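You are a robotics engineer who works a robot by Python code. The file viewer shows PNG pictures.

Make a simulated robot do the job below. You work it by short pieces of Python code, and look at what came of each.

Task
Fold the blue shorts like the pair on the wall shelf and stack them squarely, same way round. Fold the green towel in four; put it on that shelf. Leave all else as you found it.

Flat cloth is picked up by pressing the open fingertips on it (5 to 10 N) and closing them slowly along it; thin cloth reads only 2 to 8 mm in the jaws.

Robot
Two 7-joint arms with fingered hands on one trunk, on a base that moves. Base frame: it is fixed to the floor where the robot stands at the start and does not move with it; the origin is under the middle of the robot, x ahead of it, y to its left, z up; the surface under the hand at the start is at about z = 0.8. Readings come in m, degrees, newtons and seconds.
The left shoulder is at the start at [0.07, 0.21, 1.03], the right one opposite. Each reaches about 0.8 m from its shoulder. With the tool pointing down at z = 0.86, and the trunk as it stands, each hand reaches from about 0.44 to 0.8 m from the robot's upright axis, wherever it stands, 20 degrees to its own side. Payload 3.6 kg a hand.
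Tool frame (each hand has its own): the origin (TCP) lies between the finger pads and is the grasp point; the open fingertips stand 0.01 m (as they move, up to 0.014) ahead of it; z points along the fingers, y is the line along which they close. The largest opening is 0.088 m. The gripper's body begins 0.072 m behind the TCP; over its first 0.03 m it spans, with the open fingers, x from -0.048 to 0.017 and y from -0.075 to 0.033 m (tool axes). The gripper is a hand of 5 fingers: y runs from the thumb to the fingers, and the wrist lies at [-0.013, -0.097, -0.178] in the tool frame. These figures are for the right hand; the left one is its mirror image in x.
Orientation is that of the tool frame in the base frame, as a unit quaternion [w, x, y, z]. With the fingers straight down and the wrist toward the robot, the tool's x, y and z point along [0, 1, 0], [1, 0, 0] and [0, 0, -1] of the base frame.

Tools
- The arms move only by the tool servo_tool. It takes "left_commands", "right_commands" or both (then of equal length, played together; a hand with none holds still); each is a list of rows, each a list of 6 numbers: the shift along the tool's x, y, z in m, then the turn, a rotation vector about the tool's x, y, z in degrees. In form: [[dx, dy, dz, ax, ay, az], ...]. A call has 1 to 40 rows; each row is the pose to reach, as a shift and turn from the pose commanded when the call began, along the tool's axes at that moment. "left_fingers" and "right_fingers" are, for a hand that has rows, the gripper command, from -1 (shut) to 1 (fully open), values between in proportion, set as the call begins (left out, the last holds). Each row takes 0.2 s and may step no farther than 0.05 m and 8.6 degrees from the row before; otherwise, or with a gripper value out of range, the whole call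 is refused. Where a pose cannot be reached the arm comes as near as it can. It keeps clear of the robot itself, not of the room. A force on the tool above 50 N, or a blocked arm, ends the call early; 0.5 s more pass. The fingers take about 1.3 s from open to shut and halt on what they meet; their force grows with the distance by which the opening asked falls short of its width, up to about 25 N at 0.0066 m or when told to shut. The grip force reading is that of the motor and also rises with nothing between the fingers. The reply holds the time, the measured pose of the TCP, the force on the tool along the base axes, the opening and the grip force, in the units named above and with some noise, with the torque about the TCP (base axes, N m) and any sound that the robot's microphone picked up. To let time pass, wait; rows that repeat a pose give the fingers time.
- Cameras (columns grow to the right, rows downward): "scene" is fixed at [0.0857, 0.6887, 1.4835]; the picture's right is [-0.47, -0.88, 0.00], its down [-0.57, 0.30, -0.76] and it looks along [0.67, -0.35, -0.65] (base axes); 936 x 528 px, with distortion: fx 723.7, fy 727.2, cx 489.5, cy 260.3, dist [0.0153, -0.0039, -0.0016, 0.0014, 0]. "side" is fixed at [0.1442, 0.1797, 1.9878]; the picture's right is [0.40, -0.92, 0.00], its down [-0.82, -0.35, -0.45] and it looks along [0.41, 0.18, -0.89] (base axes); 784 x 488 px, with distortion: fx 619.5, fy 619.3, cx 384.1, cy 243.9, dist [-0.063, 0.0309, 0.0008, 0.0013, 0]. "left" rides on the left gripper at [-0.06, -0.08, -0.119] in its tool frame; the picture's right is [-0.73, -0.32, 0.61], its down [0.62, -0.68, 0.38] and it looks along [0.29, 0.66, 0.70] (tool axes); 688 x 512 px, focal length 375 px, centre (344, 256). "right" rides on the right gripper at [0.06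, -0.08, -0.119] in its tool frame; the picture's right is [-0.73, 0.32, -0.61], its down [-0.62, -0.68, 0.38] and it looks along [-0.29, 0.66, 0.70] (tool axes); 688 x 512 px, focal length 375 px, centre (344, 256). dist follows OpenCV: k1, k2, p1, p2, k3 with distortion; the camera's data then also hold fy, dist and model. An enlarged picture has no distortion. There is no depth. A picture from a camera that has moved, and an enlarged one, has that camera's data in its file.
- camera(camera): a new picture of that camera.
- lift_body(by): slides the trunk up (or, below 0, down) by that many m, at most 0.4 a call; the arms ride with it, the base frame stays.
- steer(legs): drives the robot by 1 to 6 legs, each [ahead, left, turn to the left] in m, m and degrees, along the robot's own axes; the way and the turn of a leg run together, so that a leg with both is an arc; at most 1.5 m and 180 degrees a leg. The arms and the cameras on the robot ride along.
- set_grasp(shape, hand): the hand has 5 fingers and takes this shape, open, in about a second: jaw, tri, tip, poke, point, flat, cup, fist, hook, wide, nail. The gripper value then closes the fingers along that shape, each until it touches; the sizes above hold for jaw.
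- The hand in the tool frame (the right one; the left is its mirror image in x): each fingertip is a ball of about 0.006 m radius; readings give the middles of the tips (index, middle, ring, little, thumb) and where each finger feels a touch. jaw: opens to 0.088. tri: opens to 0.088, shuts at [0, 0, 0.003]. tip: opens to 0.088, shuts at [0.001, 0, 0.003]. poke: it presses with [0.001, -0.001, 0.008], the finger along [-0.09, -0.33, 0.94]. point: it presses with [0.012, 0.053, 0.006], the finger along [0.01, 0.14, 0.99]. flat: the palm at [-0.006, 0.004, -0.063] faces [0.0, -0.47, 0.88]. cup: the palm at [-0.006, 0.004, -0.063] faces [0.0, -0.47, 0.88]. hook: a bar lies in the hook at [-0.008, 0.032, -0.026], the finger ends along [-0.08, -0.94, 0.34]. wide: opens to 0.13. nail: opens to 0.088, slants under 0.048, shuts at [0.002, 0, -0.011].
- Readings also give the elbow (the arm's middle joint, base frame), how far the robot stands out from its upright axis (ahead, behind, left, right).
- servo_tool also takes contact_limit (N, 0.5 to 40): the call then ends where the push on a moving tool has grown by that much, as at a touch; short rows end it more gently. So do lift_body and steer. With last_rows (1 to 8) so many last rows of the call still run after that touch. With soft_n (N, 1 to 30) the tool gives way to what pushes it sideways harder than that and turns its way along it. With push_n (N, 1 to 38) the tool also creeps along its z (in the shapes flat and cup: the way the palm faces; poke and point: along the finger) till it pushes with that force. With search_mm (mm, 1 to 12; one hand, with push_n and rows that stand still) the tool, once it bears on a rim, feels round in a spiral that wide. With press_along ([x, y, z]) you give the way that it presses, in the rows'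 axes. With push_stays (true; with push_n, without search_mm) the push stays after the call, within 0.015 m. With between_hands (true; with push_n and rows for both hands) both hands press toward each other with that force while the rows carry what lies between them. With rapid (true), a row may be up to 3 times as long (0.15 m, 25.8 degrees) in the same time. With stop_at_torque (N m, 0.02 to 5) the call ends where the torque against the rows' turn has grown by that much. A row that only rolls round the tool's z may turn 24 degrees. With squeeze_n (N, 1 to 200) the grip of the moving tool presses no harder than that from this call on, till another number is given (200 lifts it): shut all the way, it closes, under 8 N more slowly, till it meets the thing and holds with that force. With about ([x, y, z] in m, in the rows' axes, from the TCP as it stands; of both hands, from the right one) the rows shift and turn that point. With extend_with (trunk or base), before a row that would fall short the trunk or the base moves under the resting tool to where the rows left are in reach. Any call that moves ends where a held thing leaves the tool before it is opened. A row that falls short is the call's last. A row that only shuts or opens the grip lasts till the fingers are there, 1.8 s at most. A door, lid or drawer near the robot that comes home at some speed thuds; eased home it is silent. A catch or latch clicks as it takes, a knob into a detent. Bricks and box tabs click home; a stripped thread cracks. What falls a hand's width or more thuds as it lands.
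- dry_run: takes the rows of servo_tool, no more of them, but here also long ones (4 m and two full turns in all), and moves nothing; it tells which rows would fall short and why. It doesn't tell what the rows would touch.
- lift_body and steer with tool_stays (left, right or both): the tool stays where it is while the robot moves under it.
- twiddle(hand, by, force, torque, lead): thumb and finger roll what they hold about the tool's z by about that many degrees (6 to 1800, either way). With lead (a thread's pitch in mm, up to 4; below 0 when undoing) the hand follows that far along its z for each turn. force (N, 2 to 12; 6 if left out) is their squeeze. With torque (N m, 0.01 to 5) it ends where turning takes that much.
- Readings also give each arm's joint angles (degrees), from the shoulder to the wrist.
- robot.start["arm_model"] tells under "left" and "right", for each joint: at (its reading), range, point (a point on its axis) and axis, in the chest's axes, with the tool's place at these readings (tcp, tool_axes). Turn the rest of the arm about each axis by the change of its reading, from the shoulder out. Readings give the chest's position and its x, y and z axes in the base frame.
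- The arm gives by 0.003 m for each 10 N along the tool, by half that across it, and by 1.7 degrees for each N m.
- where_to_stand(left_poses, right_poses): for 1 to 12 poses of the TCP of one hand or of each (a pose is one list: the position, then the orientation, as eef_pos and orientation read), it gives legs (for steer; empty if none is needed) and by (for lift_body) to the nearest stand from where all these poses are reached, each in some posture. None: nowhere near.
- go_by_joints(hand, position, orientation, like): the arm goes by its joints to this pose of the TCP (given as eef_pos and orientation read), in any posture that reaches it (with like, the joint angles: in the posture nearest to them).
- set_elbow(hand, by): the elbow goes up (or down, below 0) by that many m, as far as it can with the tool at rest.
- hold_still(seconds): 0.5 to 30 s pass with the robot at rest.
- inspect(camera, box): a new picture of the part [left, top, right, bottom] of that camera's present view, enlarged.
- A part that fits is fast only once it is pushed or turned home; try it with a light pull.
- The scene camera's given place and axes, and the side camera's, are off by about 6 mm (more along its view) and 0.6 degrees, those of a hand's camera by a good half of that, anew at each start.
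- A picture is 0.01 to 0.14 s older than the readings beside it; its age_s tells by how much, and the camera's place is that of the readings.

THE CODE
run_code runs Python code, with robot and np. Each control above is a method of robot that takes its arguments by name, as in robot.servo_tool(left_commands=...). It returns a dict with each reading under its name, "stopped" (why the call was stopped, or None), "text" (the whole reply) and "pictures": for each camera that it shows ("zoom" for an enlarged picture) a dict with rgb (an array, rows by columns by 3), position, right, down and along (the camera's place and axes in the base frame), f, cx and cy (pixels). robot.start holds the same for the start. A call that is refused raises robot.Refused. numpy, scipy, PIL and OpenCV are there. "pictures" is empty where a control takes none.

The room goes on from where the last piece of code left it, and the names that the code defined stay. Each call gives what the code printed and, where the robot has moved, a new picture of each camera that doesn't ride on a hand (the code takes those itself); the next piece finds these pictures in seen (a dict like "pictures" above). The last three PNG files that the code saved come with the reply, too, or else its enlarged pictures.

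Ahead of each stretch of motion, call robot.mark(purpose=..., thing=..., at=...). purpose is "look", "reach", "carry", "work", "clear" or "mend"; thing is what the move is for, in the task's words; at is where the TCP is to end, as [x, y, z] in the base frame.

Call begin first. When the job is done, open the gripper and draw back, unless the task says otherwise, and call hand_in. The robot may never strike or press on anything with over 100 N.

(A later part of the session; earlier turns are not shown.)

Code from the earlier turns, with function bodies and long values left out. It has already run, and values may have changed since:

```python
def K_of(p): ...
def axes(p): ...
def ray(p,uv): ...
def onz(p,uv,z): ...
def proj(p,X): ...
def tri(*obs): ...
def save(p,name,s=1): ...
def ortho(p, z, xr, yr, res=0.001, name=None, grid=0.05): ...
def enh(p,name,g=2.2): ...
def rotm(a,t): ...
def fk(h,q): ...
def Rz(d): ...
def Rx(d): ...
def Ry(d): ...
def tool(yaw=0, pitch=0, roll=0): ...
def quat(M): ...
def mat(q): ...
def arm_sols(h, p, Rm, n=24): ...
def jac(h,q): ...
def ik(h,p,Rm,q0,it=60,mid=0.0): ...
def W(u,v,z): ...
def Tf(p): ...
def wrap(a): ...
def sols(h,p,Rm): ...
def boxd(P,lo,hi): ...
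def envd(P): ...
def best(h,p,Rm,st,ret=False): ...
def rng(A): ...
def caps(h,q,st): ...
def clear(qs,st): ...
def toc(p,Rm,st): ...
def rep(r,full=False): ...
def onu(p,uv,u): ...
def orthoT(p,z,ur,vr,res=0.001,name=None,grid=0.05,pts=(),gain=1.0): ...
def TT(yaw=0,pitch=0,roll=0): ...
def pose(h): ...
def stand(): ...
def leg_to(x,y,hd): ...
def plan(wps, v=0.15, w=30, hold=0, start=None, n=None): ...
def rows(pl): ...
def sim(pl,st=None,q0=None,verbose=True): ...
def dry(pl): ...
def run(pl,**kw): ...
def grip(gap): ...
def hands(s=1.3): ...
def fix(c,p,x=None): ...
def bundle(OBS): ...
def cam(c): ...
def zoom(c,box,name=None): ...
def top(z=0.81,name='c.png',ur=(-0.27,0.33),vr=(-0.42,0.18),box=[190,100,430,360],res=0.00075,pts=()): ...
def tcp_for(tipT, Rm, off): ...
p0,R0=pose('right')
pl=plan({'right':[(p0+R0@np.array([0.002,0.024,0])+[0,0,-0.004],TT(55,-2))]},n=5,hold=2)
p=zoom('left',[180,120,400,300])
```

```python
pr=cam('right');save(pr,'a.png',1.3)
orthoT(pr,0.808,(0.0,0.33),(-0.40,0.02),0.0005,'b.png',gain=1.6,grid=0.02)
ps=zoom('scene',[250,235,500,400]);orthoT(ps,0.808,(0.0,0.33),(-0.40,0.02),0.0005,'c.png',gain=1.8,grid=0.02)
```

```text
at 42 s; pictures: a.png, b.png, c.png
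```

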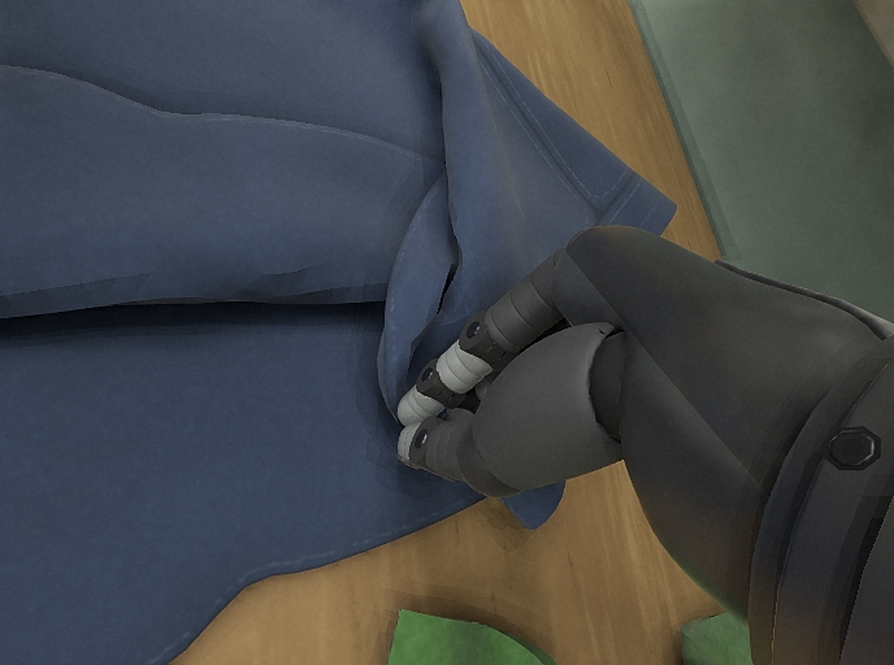

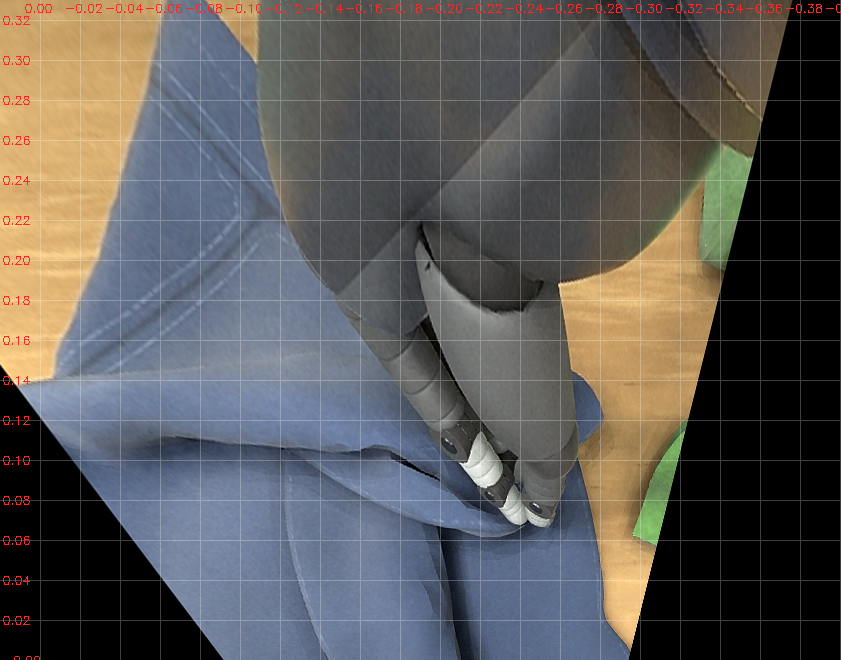

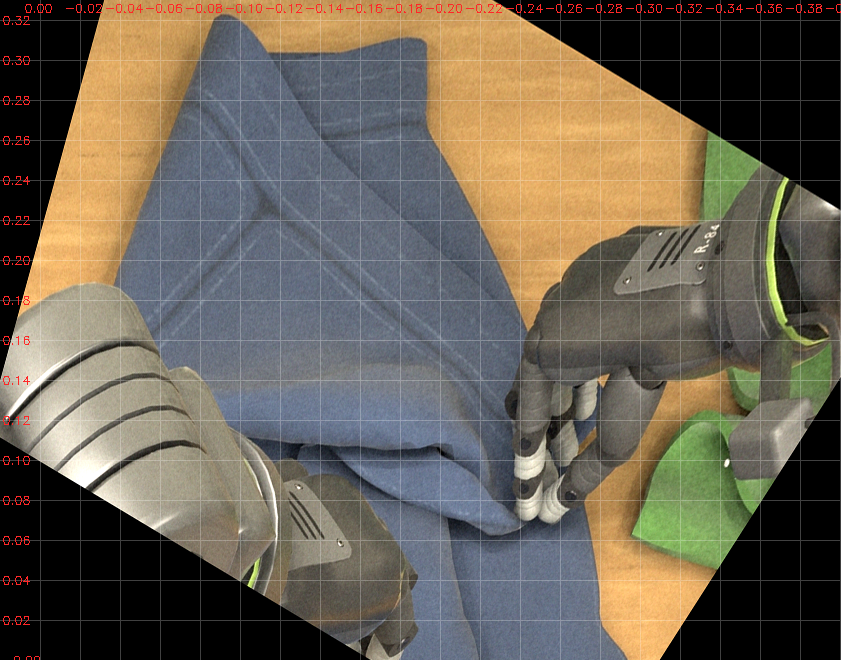

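```python
def thumb(g): return np.array([0,-(g/2+0.0065),0.0033])
Rs=TT(78,28)
p0,R0=pose('right')
pl=plan({'right':[(W(0.088,-0.255,0.848),TT(62,8)),(tcp_for((0.116,-0.298,0.826),Rs,thumb(0.036)),Rs)]},v=0.1,w=30)
sim(pl)
robot.mark(purpose='mend',thing='blue shorts',at=pl['right'][-1][0].tolist())
r=run(pl,right_fingers=grip(0.036));print(r['right_fingertips'])
pr=cam('right');save(pr,'a.png',1.3)
ps=zoom('scene',[370,230,550,350]);enh(ps,'b.png',1.8)
pz=zoom('side',[330,170,430,250]);enh(pz,'c.png',1.6)
```

```text
sim rows 8 err 0.0 {'left': 0.136, 'right': 0.043, 'arms': 0.149} {'right': [94, 100, -107, 102, 153, -40, -80]}
t 44.5 stopped None base [0.1427, 0.4624, 38.0] chest z 1.0259
  left T [-0.1106 -0.0982  0.9202] F [-0.6, 2.1, -0.2] gap 0.0554 grip 0.1 q [101, 17, -89, 113, 96, -48, 8]
  right T [ 0.1199 -0.2785  0.8402] F [-2.0, -0.2, 1.7] gap 0.0339 grip 0.0 q [95, 101, -107, 103, 152, -41, -80]
[[0.0048, 0.0241, 0.003], [-0.0093, 0.0246, 0.0038], [-0.0223, 0.0245, 0.0003], [-0.035, 0.0259, -0.0099], [-0.0006, -0.0243, 0.003]]
at 45 s; pictures: scene, side, a.png, b.png, c.png
```

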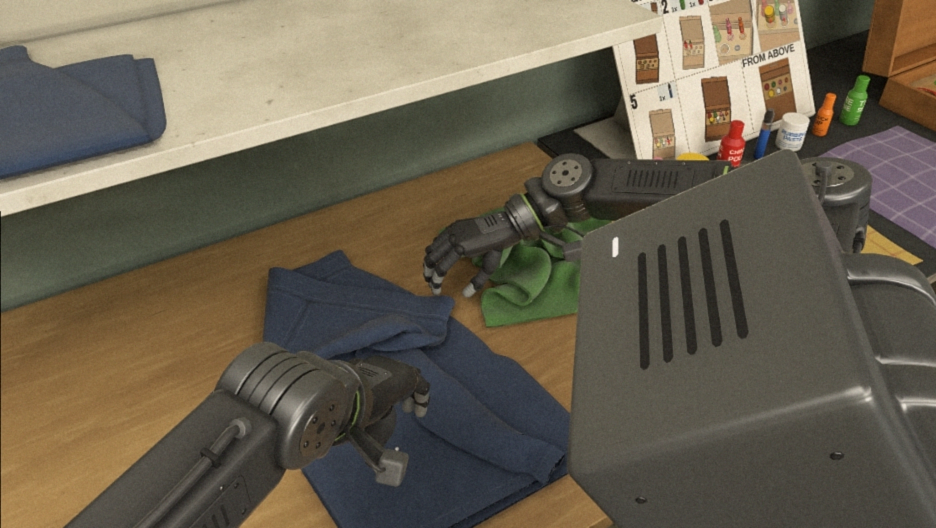

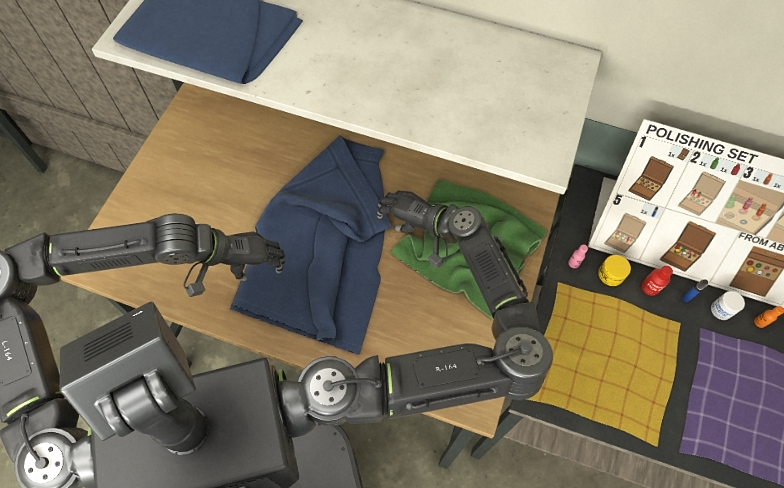

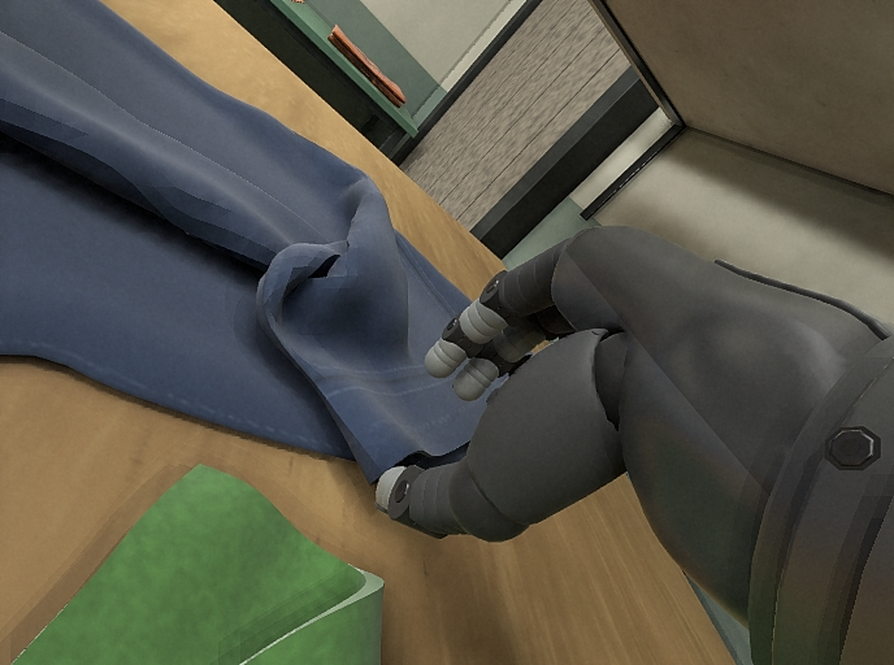

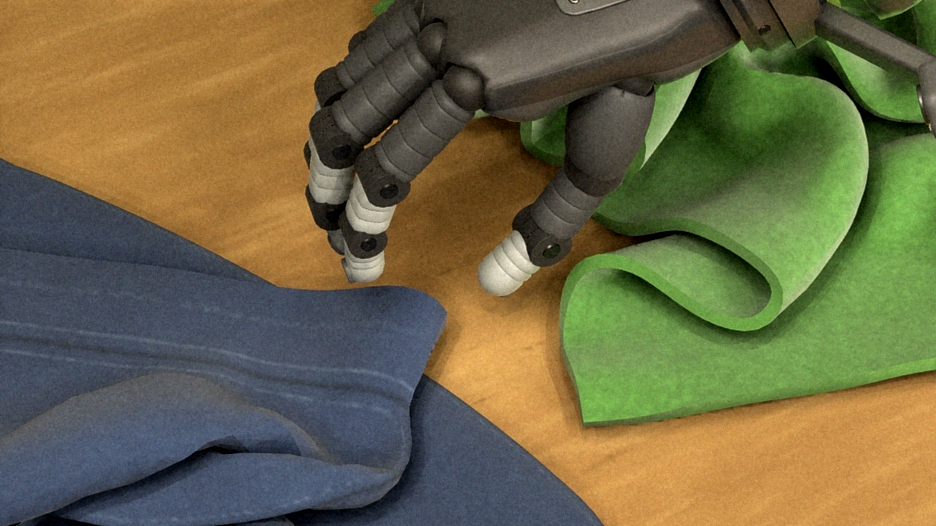

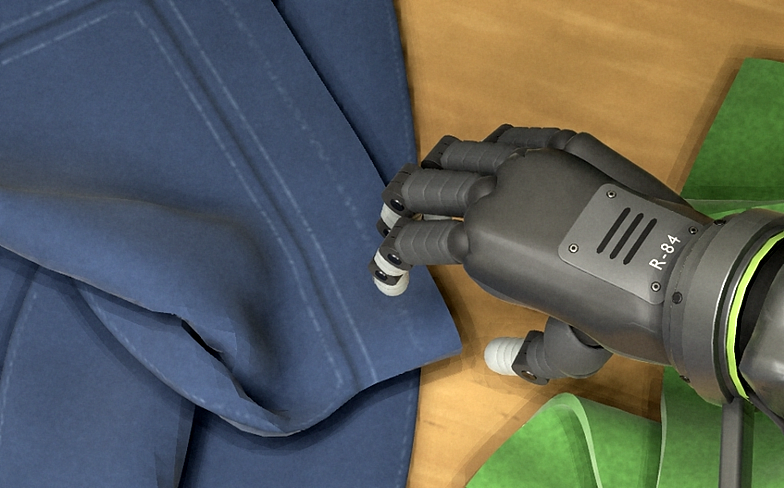

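```python
X,e=tri((ps,(447,312)),(pz,(462,352)));print('tip',Tf(X),e,proj(pr,X)*1.3)
X,e=tri((ps,(423,373)),(pz,(421,367)));print('cross',Tf(X),e)
X,e=tri((ps,(497,275)),(pz,(502,355)));print('thumb seen',Tf(X),e,'told',Tf(pose('right')[0]+pose('right')[1]@r['right_fingertips'][4]))
print('lower edge',[Tf(onz(pz,uv,0.804)) for uv in ((416,150),(420,380),(415,440))])
p=zoom('right',[230,290,400,420]);enh(p,'a.png',1.8)
```

```text
tip [ 0.1173 -0.28    0.8161] [0.0006, 0.0006] [[382.4087 469.2616]]
cross [ 0.1121 -0.2668  0.8024] [0.0009, 0.0009]
thumb seen [ 0.115  -0.2957  0.8264] [0.0002, 0.0002] told [ 0.1163 -0.2982  0.826 ]
lower edge [array([ 0.1968, -0.234 ,  0.804 ]), array([ 0.1071, -0.268 ,  0.804 ]), array([ 0.0839, -0.2745,  0.804 ])]
at 45 s; pictures: a.png
```

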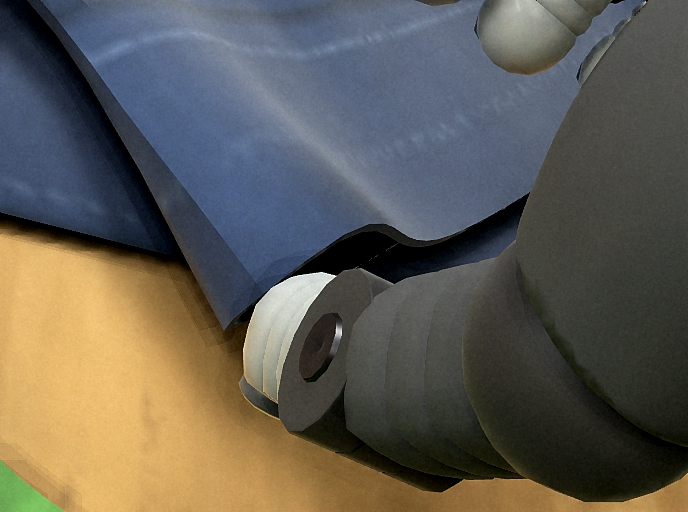

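```python
print(Tf(onz(p,(225,328),0.803)))
robot.mark(purpose='mend',thing='blue shorts',at=W(0.124,-0.267,0.813).tolist())
pl=plan({'right':[(tcp_for((0.118,-0.295,0.8078),Rs,thumb(0.036)),Rs),(tcp_for((0.122,-0.277,0.8075),Rs,thumb(0.036)),Rs)]},v=0.04)
r=run(pl,contact_limit=5)
p=zoom('right',[230,230,440,420]);enh(p,'a.png',1.8)
ps=zoom('scene',[370,230,550,350]);enh(ps,'b.png',1.8)
```

```text
[ 0.1231 -0.2745  0.803 ]
t 46.6 stopped None base [0.1427, 0.4624, 38.0] chest z 1.0259
  left T [-0.1105 -0.0983  0.9202] F [-0.2, 2.4, -0.2] gap 0.0554 grip 0.1 q [101, 17, -89, 113, 96, -48, 8]
  right T [ 0.1257 -0.2575  0.8224] F [1.2, -1.2, 0.9] gap 0.0354 grip 0.1 q [94, 97, -110, 102, 155, -37, -83]
  | right_touch: [-, -, -, -, [0.0032, -0.0285, 0.0099]]
at 47 s; pictures: scene, side, a.png, b.png
```

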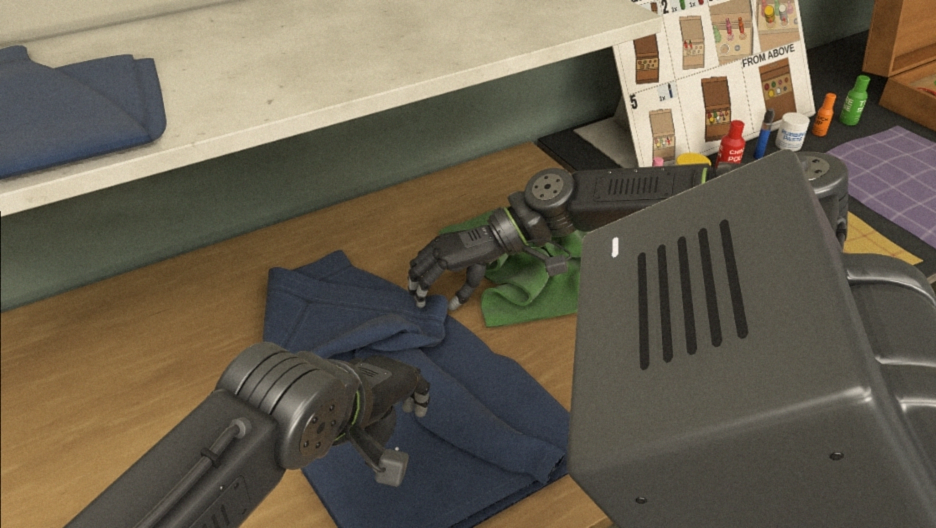

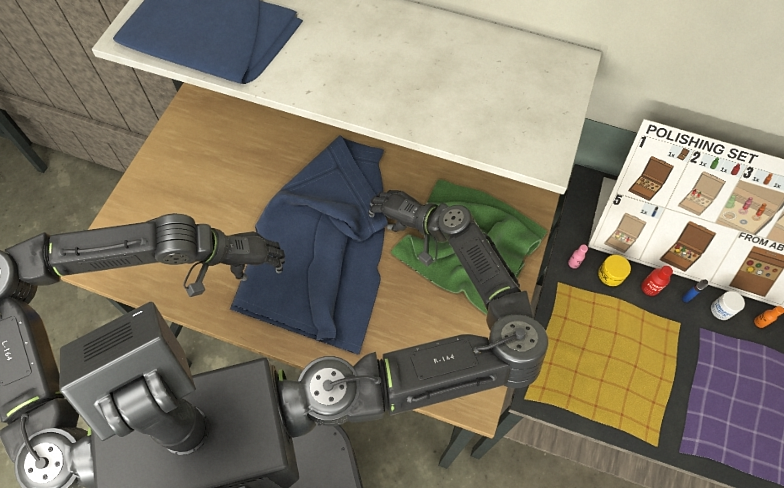

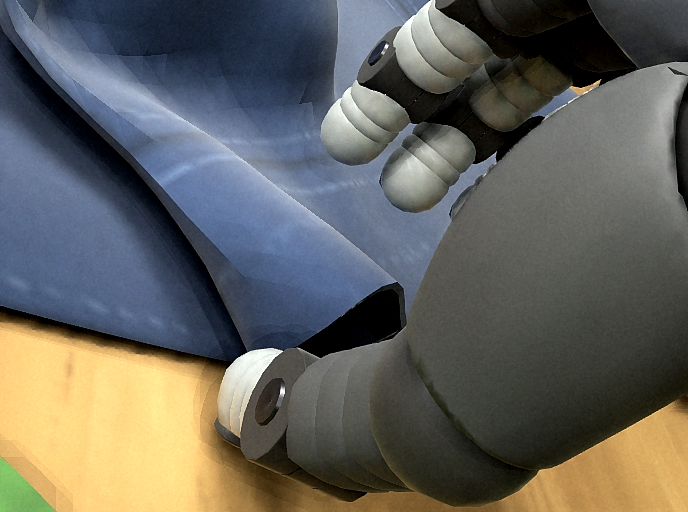

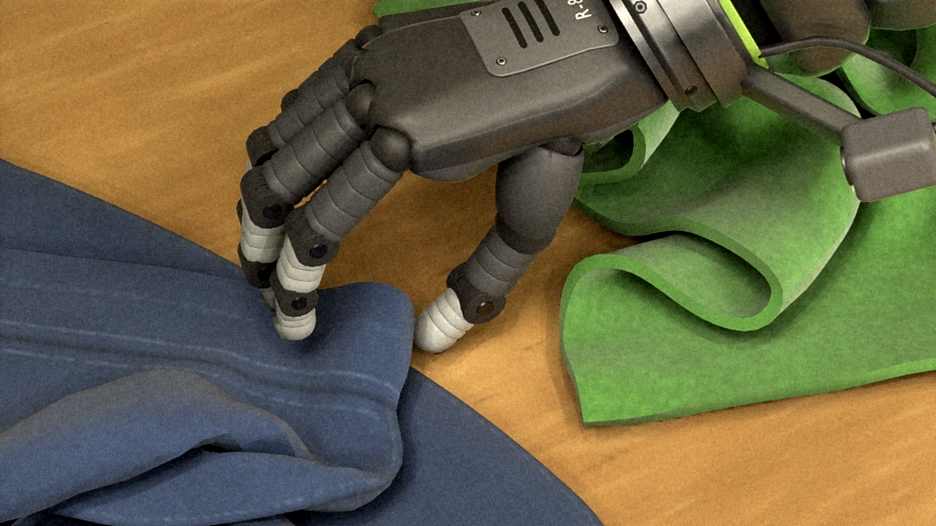

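```python
R2=TT(78,9)
pl=plan({'right':[(tcp_for((0.122,-0.277,0.8085),R2,thumb(0.036)),R2)]},n=3)
r=run(pl)
pl=plan({'right':[(tcp_for((0.123,-0.273,0.810),R2,thumb(0.0)),R2)]},n=5,hold=3)
r=run(pl,right_fingers=-1)
p=zoom('right',[230,230,440,420]);enh(p,'a.png',1.8)
ps=zoom('scene',[370,230,550,350]);enh(ps,'b.png',1.8)
```

```text
t 47.7 stopped None base [0.1427, 0.4624, 38.0] chest z 1.0258
  left T [-0.1105 -0.0984  0.9202] F [0.1, 2.6, 0.1] gap 0.0554 grip 0.2 q [101, 17, -89, 113, 96, -48, 8]
  right T [ 0.1274 -0.2541  0.8154] F [1.5, 0.5, -1.5] gap 0.0362 grip 0.1 q [92, 92, -100, 103, 120, -45, -48]
t 49.9 stopped None base [0.1427, 0.4624, 38.0] chest z 1.0259
  left T [-0.1107 -0.0983  0.9202] F [-0.4, 2.6, 0.2] gap 0.0554 grip 0.0 q [101, 17, -89, 113, 96, -48, 8]
  right T [ 0.1237 -0.2671  0.8143] F [0.1, 0.9, 1.9] gap 0.0 grip 25.0 q [91, 94, -100, 104, 121, -45, -50]
at 50 s; pictures: scene, side, a.png, b.png
```

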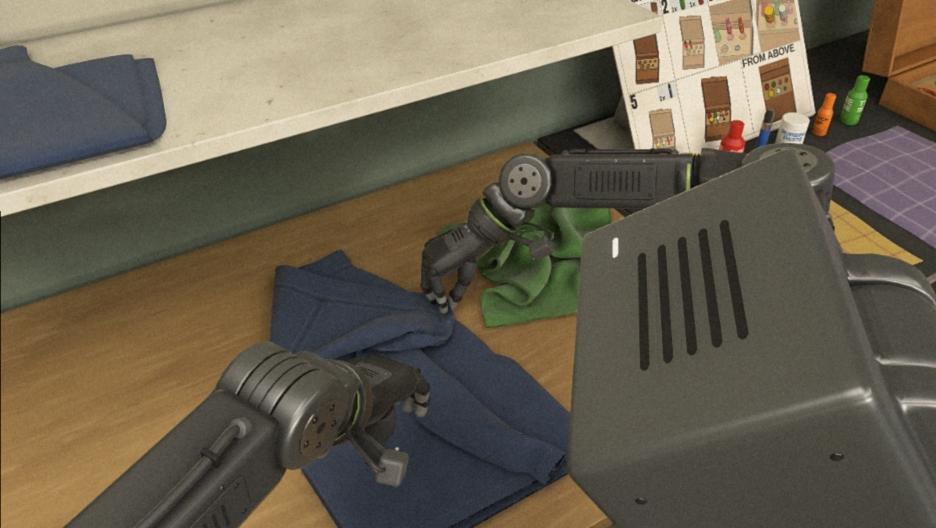

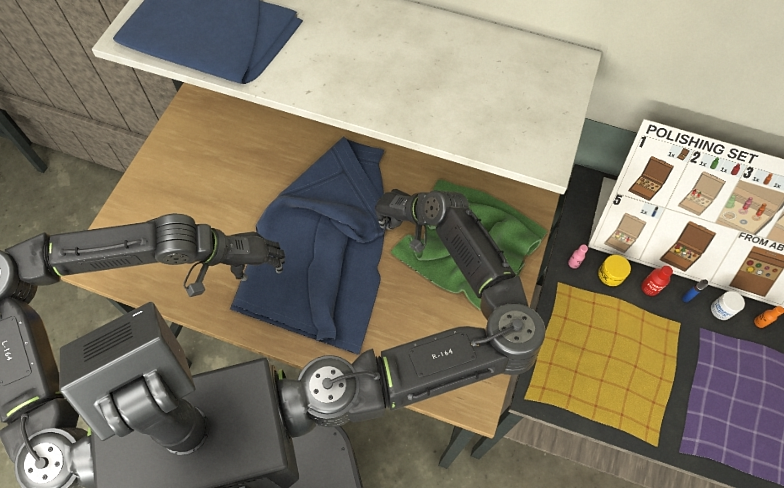

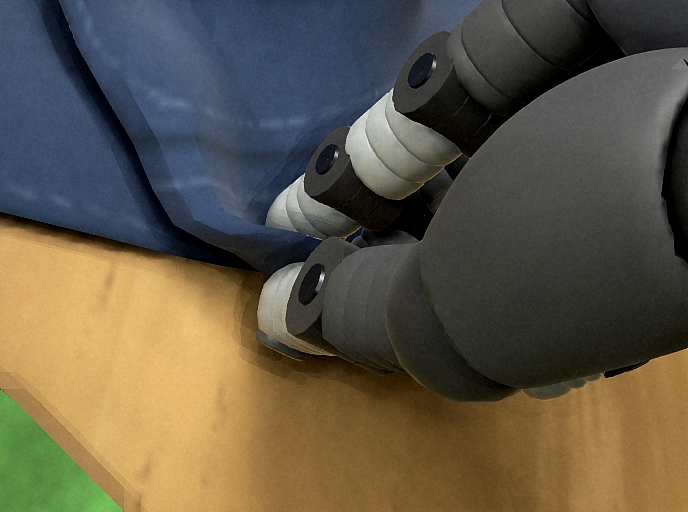

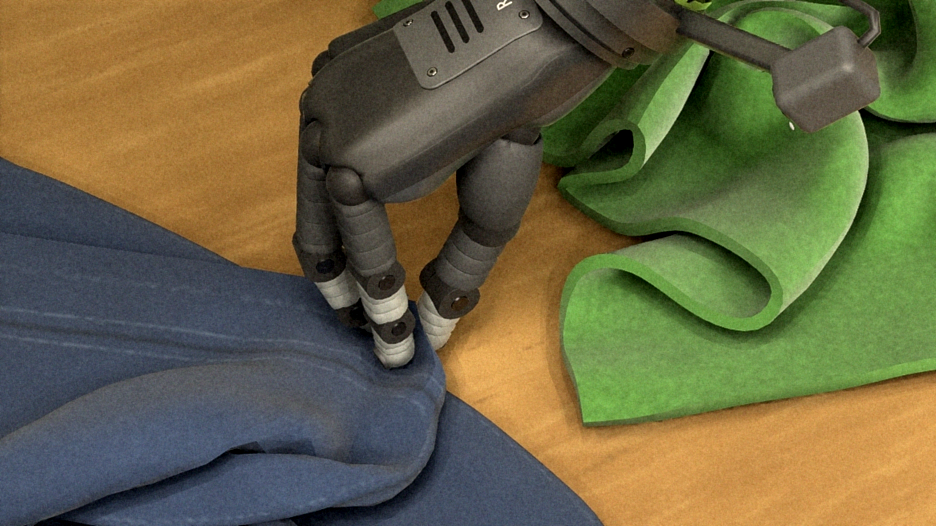

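```python
robot.mark(purpose='mend',thing='blue shorts',at=W(0.25,0.01,0.985).tolist())
pl=plan({'right':[(W(0.13,-0.25,0.85),TT(78,16)),(W(0.165,-0.19,0.90),TT(80,30))]},v=0.10)
sim(pl);r=run(pl)
pr=cam('right');save(pr,'a.png',1.3);p=top()
```

```text
sim rows 8 err 0.0 {'left': 0.136, 'right': 0.035, 'arms': 0.194} {'right': [88, 85, -91, 95, 146, -40, -65]}
t 52.1 stopped None base [0.1427, 0.4624, 38.0] chest z 1.0319
  left T [-0.1105 -0.0983  0.9201] F [-0.7, 2.6, -0.2] gap 0.0554 grip 0.1 q [101, 17, -90, 113, 95, -47, 8]
  right T [ 0.1656 -0.1894  0.8996] F [1.0, 0.2, 0.0] gap 0.0 grip 24.8 q [93, 86, -97, 95, 148, -39, -67]
at 52 s; pictures: scene, side, a.png, c.png
```

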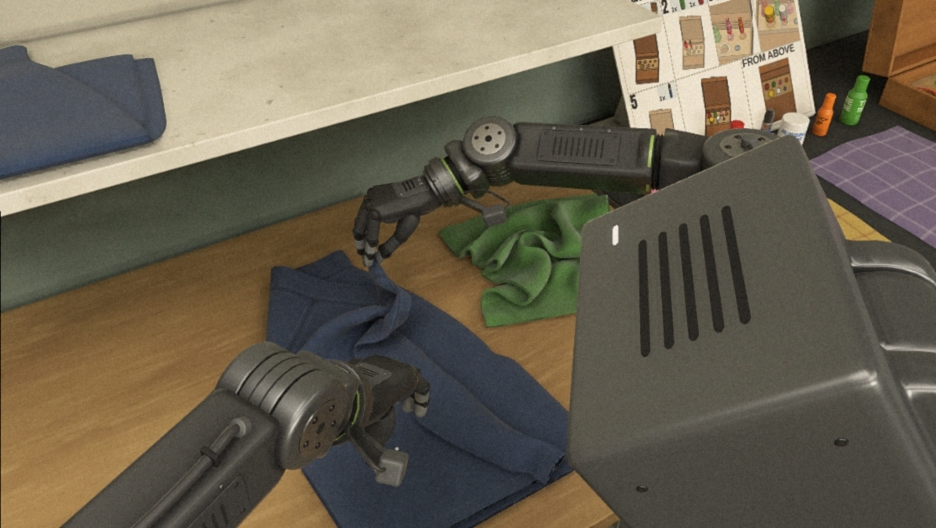

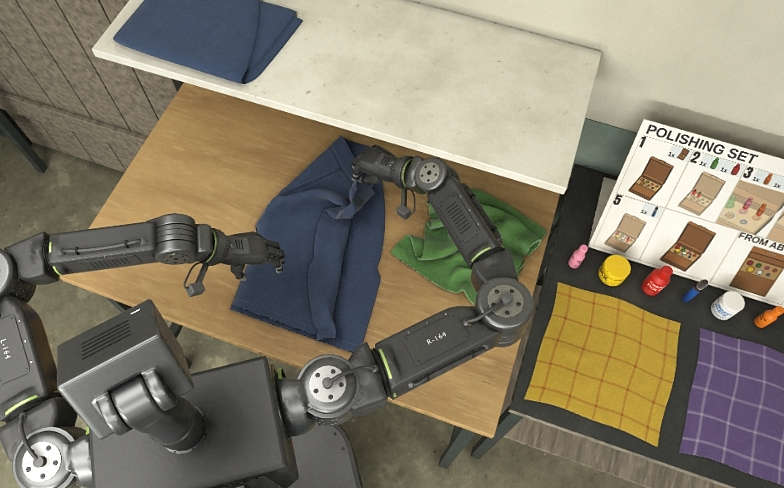

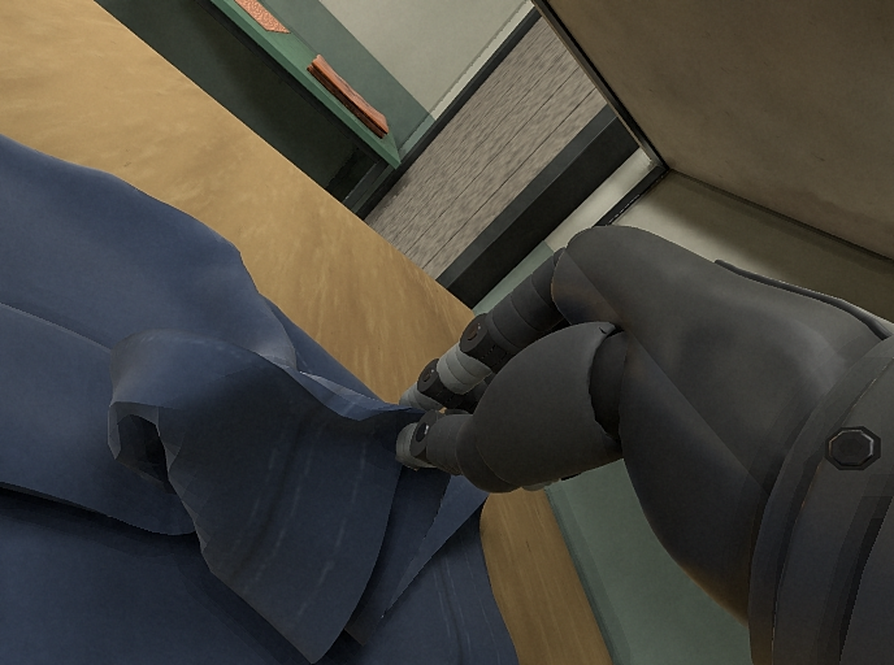

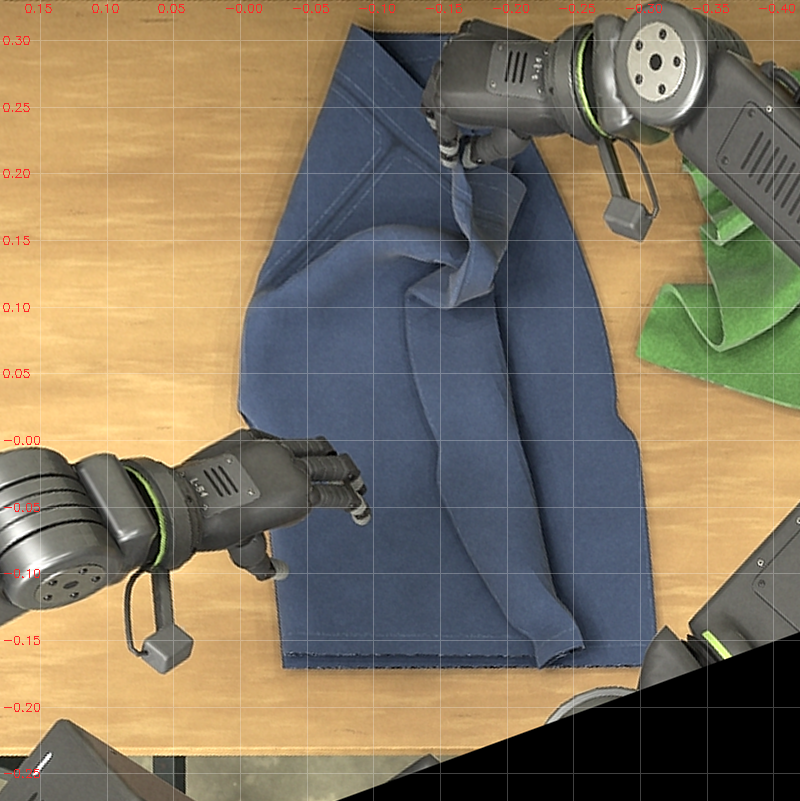

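```python
pl=plan({'right':[(W(0.215,-0.09,0.955),TT(80,45)),(W(0.262,0.02,0.975),TT(80,52))]},v=0.11)
sim(pl);d=dry(pl)
if d['text'].startswith('every'):
    r=run(pl);print(r['right_elbow'])
    S6=hands();p=top()
```

```text
sim rows 13 err 0.0 {'left': 0.136, 'right': 0.034, 'arms': 0.157} {'right': [70, 41, -50, 54, 137, -42, -72]}
dry: every row is in reach
right fingertips at the last pose, as now bent (base frame): [[0.861, 0.721, 0.975], [0.875, 0.718, 0.973], [0.889, 0.712, 0.974], [0.901, 0.703, 0.981], [0.866, 0.713, 0.967]]
t 55.2 stopped None base [0.1427, 0.4624, 38.0] chest z 1.0318
  left T [-0.1104 -0.0983  0.9201] F [0.0, 2.9, 0.1] gap 0.0554 grip 0.0 q [101, 17, -90, 113, 95, -47, 9]
  right T [0.2619 0.0204 0.9746] F [-0.1, -1.1, 0.0] gap 0.0 grip 25.0 q [71, 43, -54, 55, 143, -41, -74]
[0.6259, 0.334, 0.97]
at 55 s; pictures: scene, side, a.png, b.png, c.png
```

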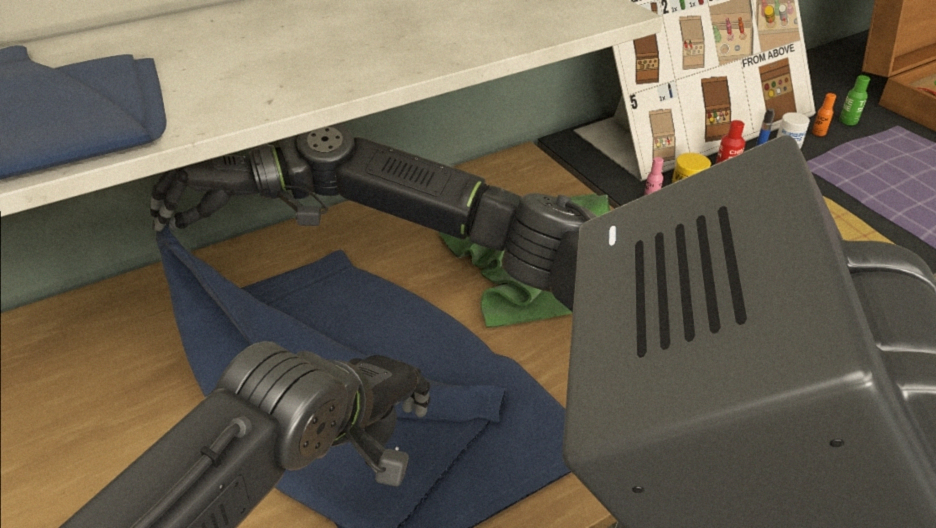

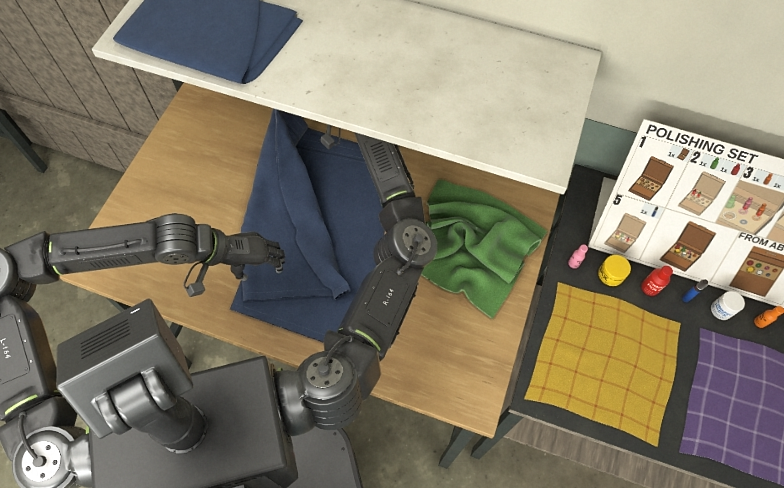

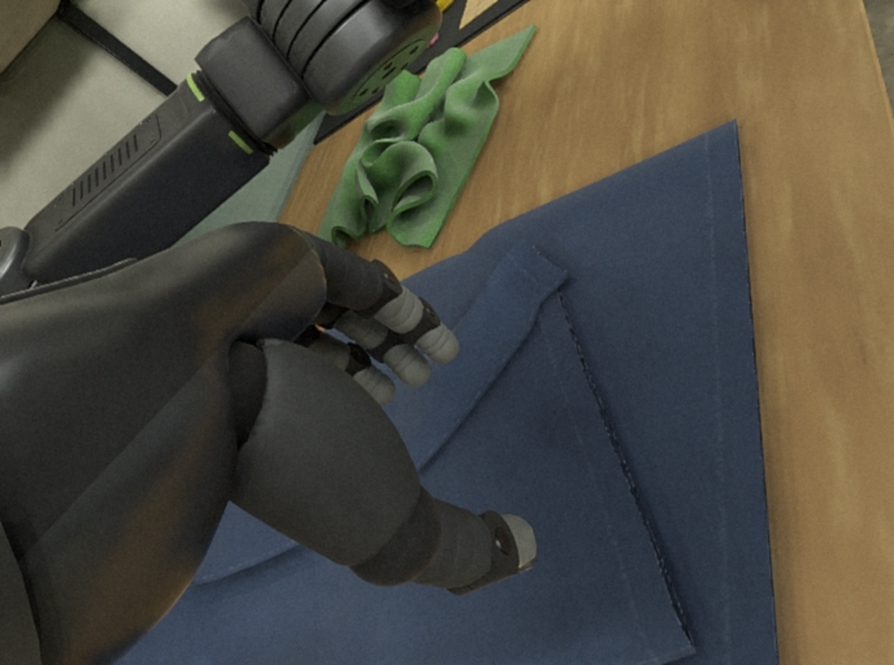

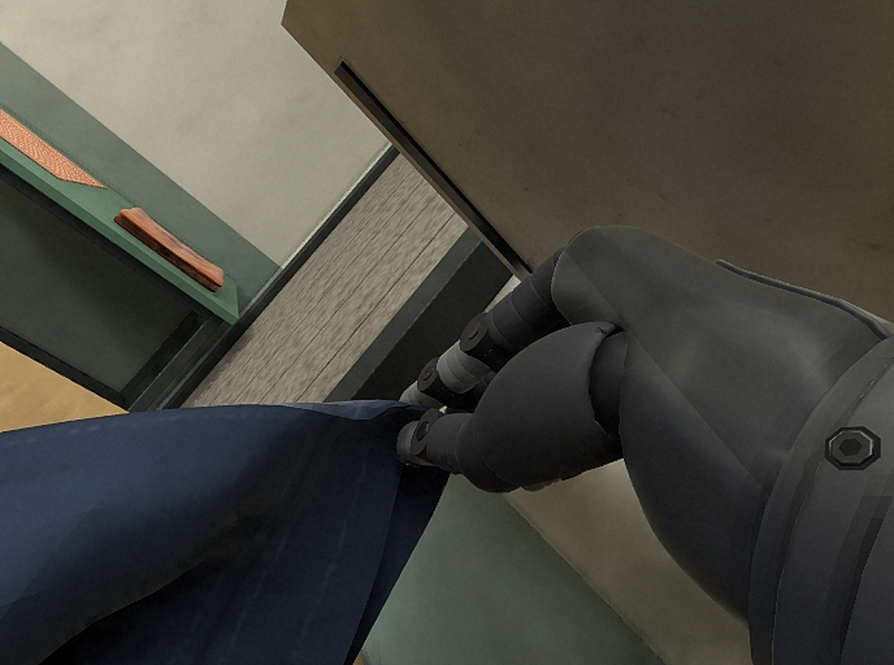

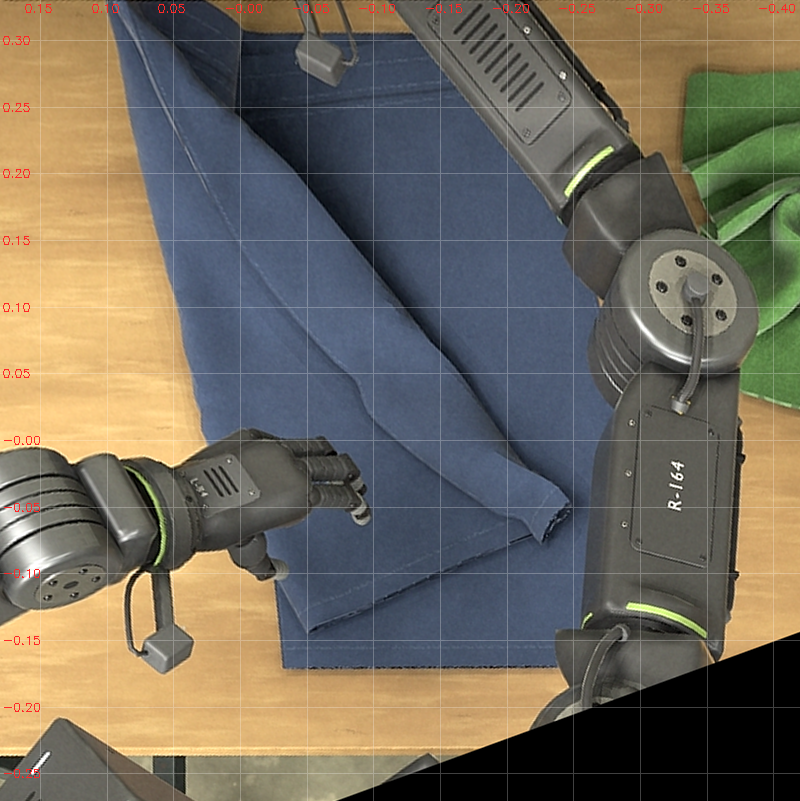

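```python
pa=zoom('left',[350,160,490,264]);enh(pa,'a.png',1.9)
pb=zoom('side',[305,262,375,318]);enh(pb,'b.png',1.9)
pc=zoom('scene',[420,355,560,445]);enh(pc,'c.png',2.1)
```

```text
at 55 s; pictures: a.png, b.png, c.png
```

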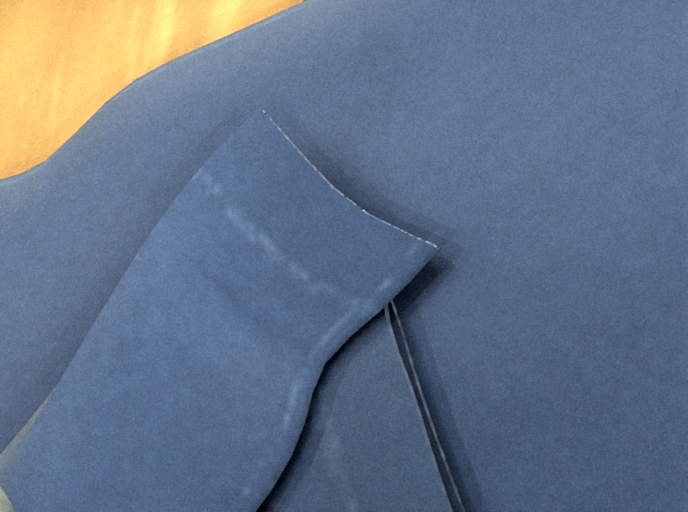

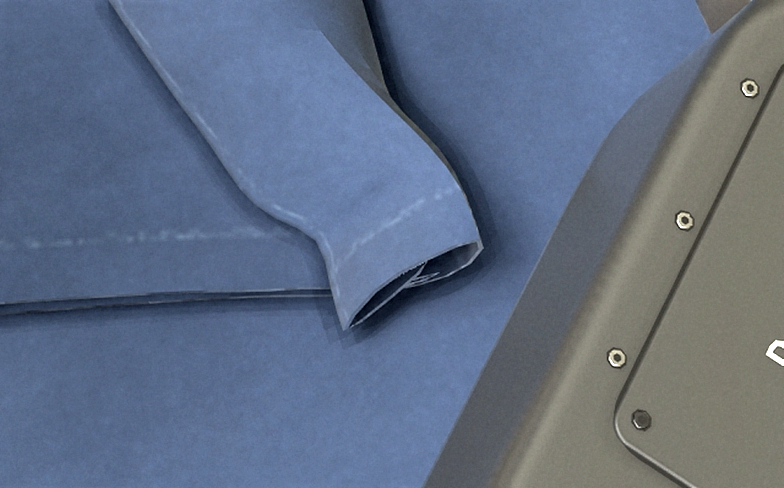

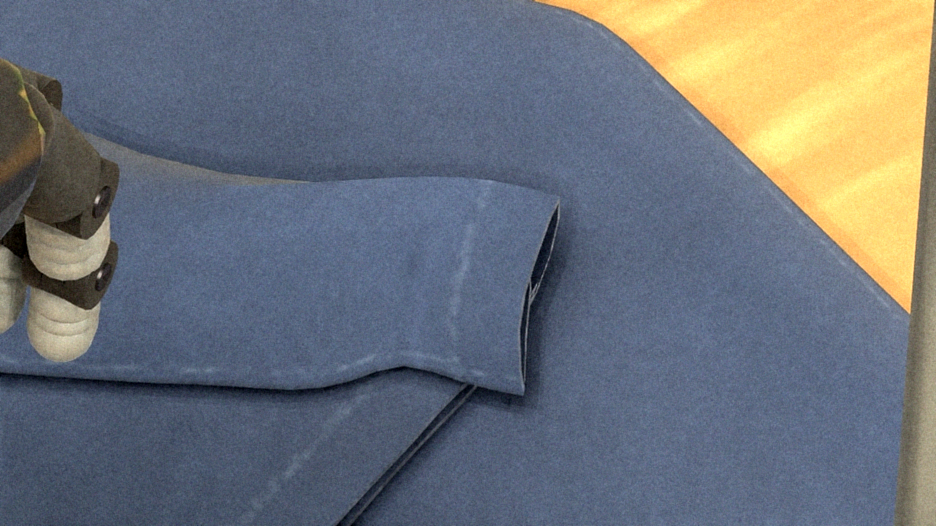

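```python
def t3(n,*o):
    X,e=tri(*o);print(n,Tf(X),e);return Tf(X)
t3('corner',(pa,(437,247)),(pb,(346,329)),(pc,(523,395)))
t3('crease end',(pa,(264,111)),(pb,(477,241)),(pc,(559,199)))
t3('kink',(pa,(322,368)),(pb,(312,237)),(pc,(405,368)))
t3('hem cross',(pa,(392,300)),(pb,(330,290)),(pc,(472,386)))
t3('stitch at crease',(pa,(203,172)),(pb,(456,187)),(pc,(487,181)))
t3('edge',(pb,(252,200)),(pc,(300,388)))
```

```text
corner [-0.0801 -0.2275  0.8146] [0.0011, 0.0003, 0.0013]
crease end [-0.0545 -0.2513  0.8309] [0.0011, 0.0004, 0.001]
kink [-0.0608 -0.2111  0.8127] [0.0015, 0.0007, 0.0021]
hem cross [-0.0723 -0.2203  0.8136] [0.001, 0.0006, 0.0015]
stitch at crease [-0.0437 -0.2417  0.8312] [0.0006, 0.0002, 0.0006]
edge [-0.0556 -0.193   0.811 ] [0.0003, 0.0003]
at 55 s; pictures: none, as the robot has not moved
```

```python
RL=TT(-52,-2)
pl=plan({'left':[(W(-0.065,-0.20,0.86),TT(-53,0)),(W(-0.0465,-0.2225,0.8175),RL)]},v=0.10)
sim(pl);d=dry(pl)
if d['text'].startswith('every'):
    robot.mark(purpose='mend',thing='blue shorts',at=W(-0.0465,-0.2225,0.8175).tolist())
    r=run(pl,left_fingers=grip(0.06))
    pa=zoom('left',[250,220,490,480]);enh(pa,'a.png',1.9)
    pc=zoom('scene',[420,355,560,445]);enh(pc,'c.png',2.1)
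```

```text
sim rows 10 err 0.0 {'left': 0.033, 'right': 0.04, 'arms': 0.066} {'left': [92, -13, -97, 87, 82, -48, 17]}
dry: every row is in reach
left fingertips at the last pose, as now bent (base frame): [[0.59, 0.428, 0.813], [0.6, 0.437, 0.813], [0.612, 0.446, 0.816], [0.62, 0.454, 0.826], [0.55, 0.482, 0.816]]
t 57.7 stopped None base [0.1427, 0.4624, 38.0] chest z 1.0341
  left T [-0.047  -0.2229  0.8172] F [-0.1, 2.7, 0.1] gap 0.0605 grip 0.0 q [86, -13, -93, 86, 77, -54, 16]
  right T [0.2615 0.0202 0.9754] F [-0.1, -0.4, -0.1] gap 0.0 grip 25.2 q [71, 43, -54, 55, 143, -41, -74]
at 58 s; pictures: scene, side, a.png, c.png
```

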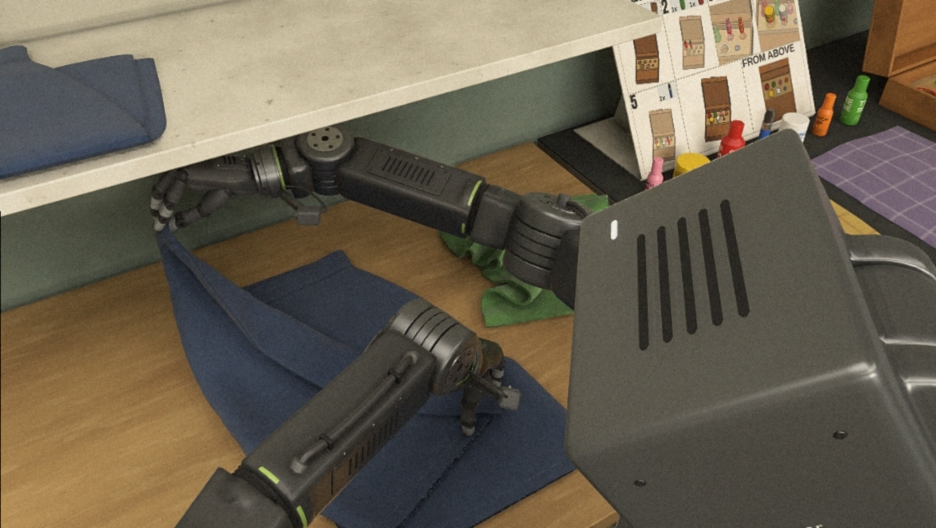

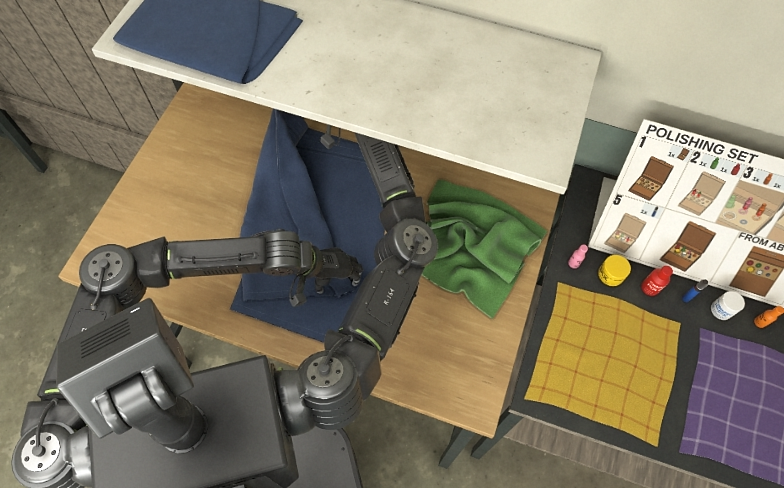

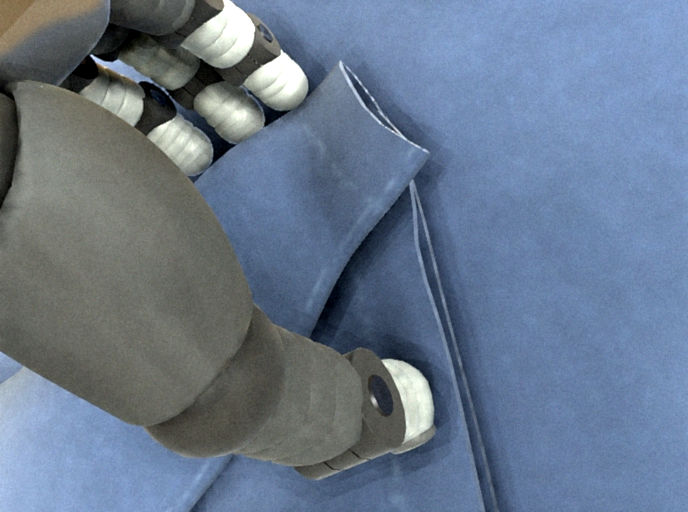

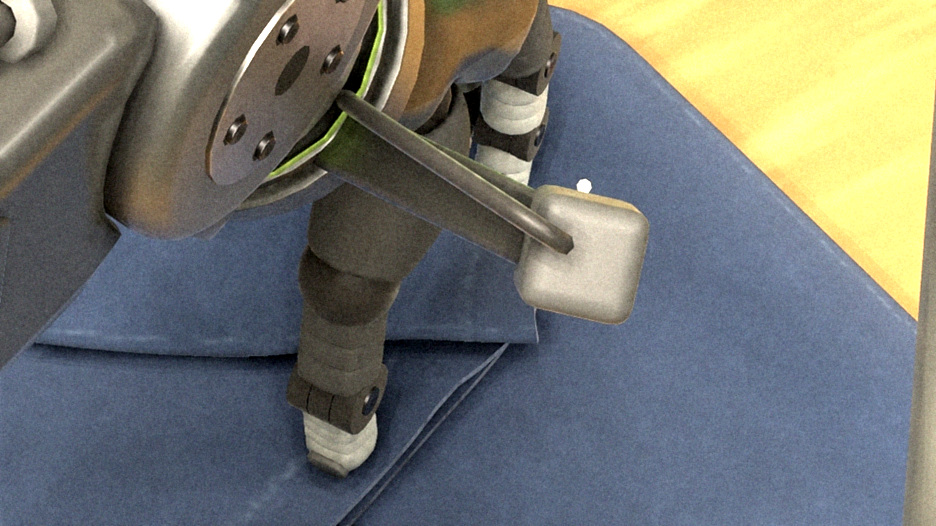

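```python
p0,R0=pose('left')
pl=plan({'left':[(p0+R0@np.array([0,0.034,0])+[0,0,0.001],TT(-52,0))]},n=8,hold=3)
r=run(pl,left_fingers=-1)
pa=zoom('left',[250,220,490,480]);enh(pa,'a.png',1.9)
pb=zoom('side',[305,252,385,318]);enh(pb,'b.png',1.9)
```

```text
t 60.6 stopped None base [0.1427, 0.4624, 38.0] chest z 1.034
  left T [-0.0256 -0.2496  0.8171] F [-0.6, 2.8, 0.9] gap 0.0 grip 25.0 q [84, -18, -92, 79, 77, -52, 13]
  right T [0.2616 0.0202 0.9753] F [-0.4, -0.9, -0.4] gap 0.0 grip 25.5 q [71, 43, -54, 55, 143, -41, -74]
at 61 s; pictures: scene, side, a.png, b.png
```

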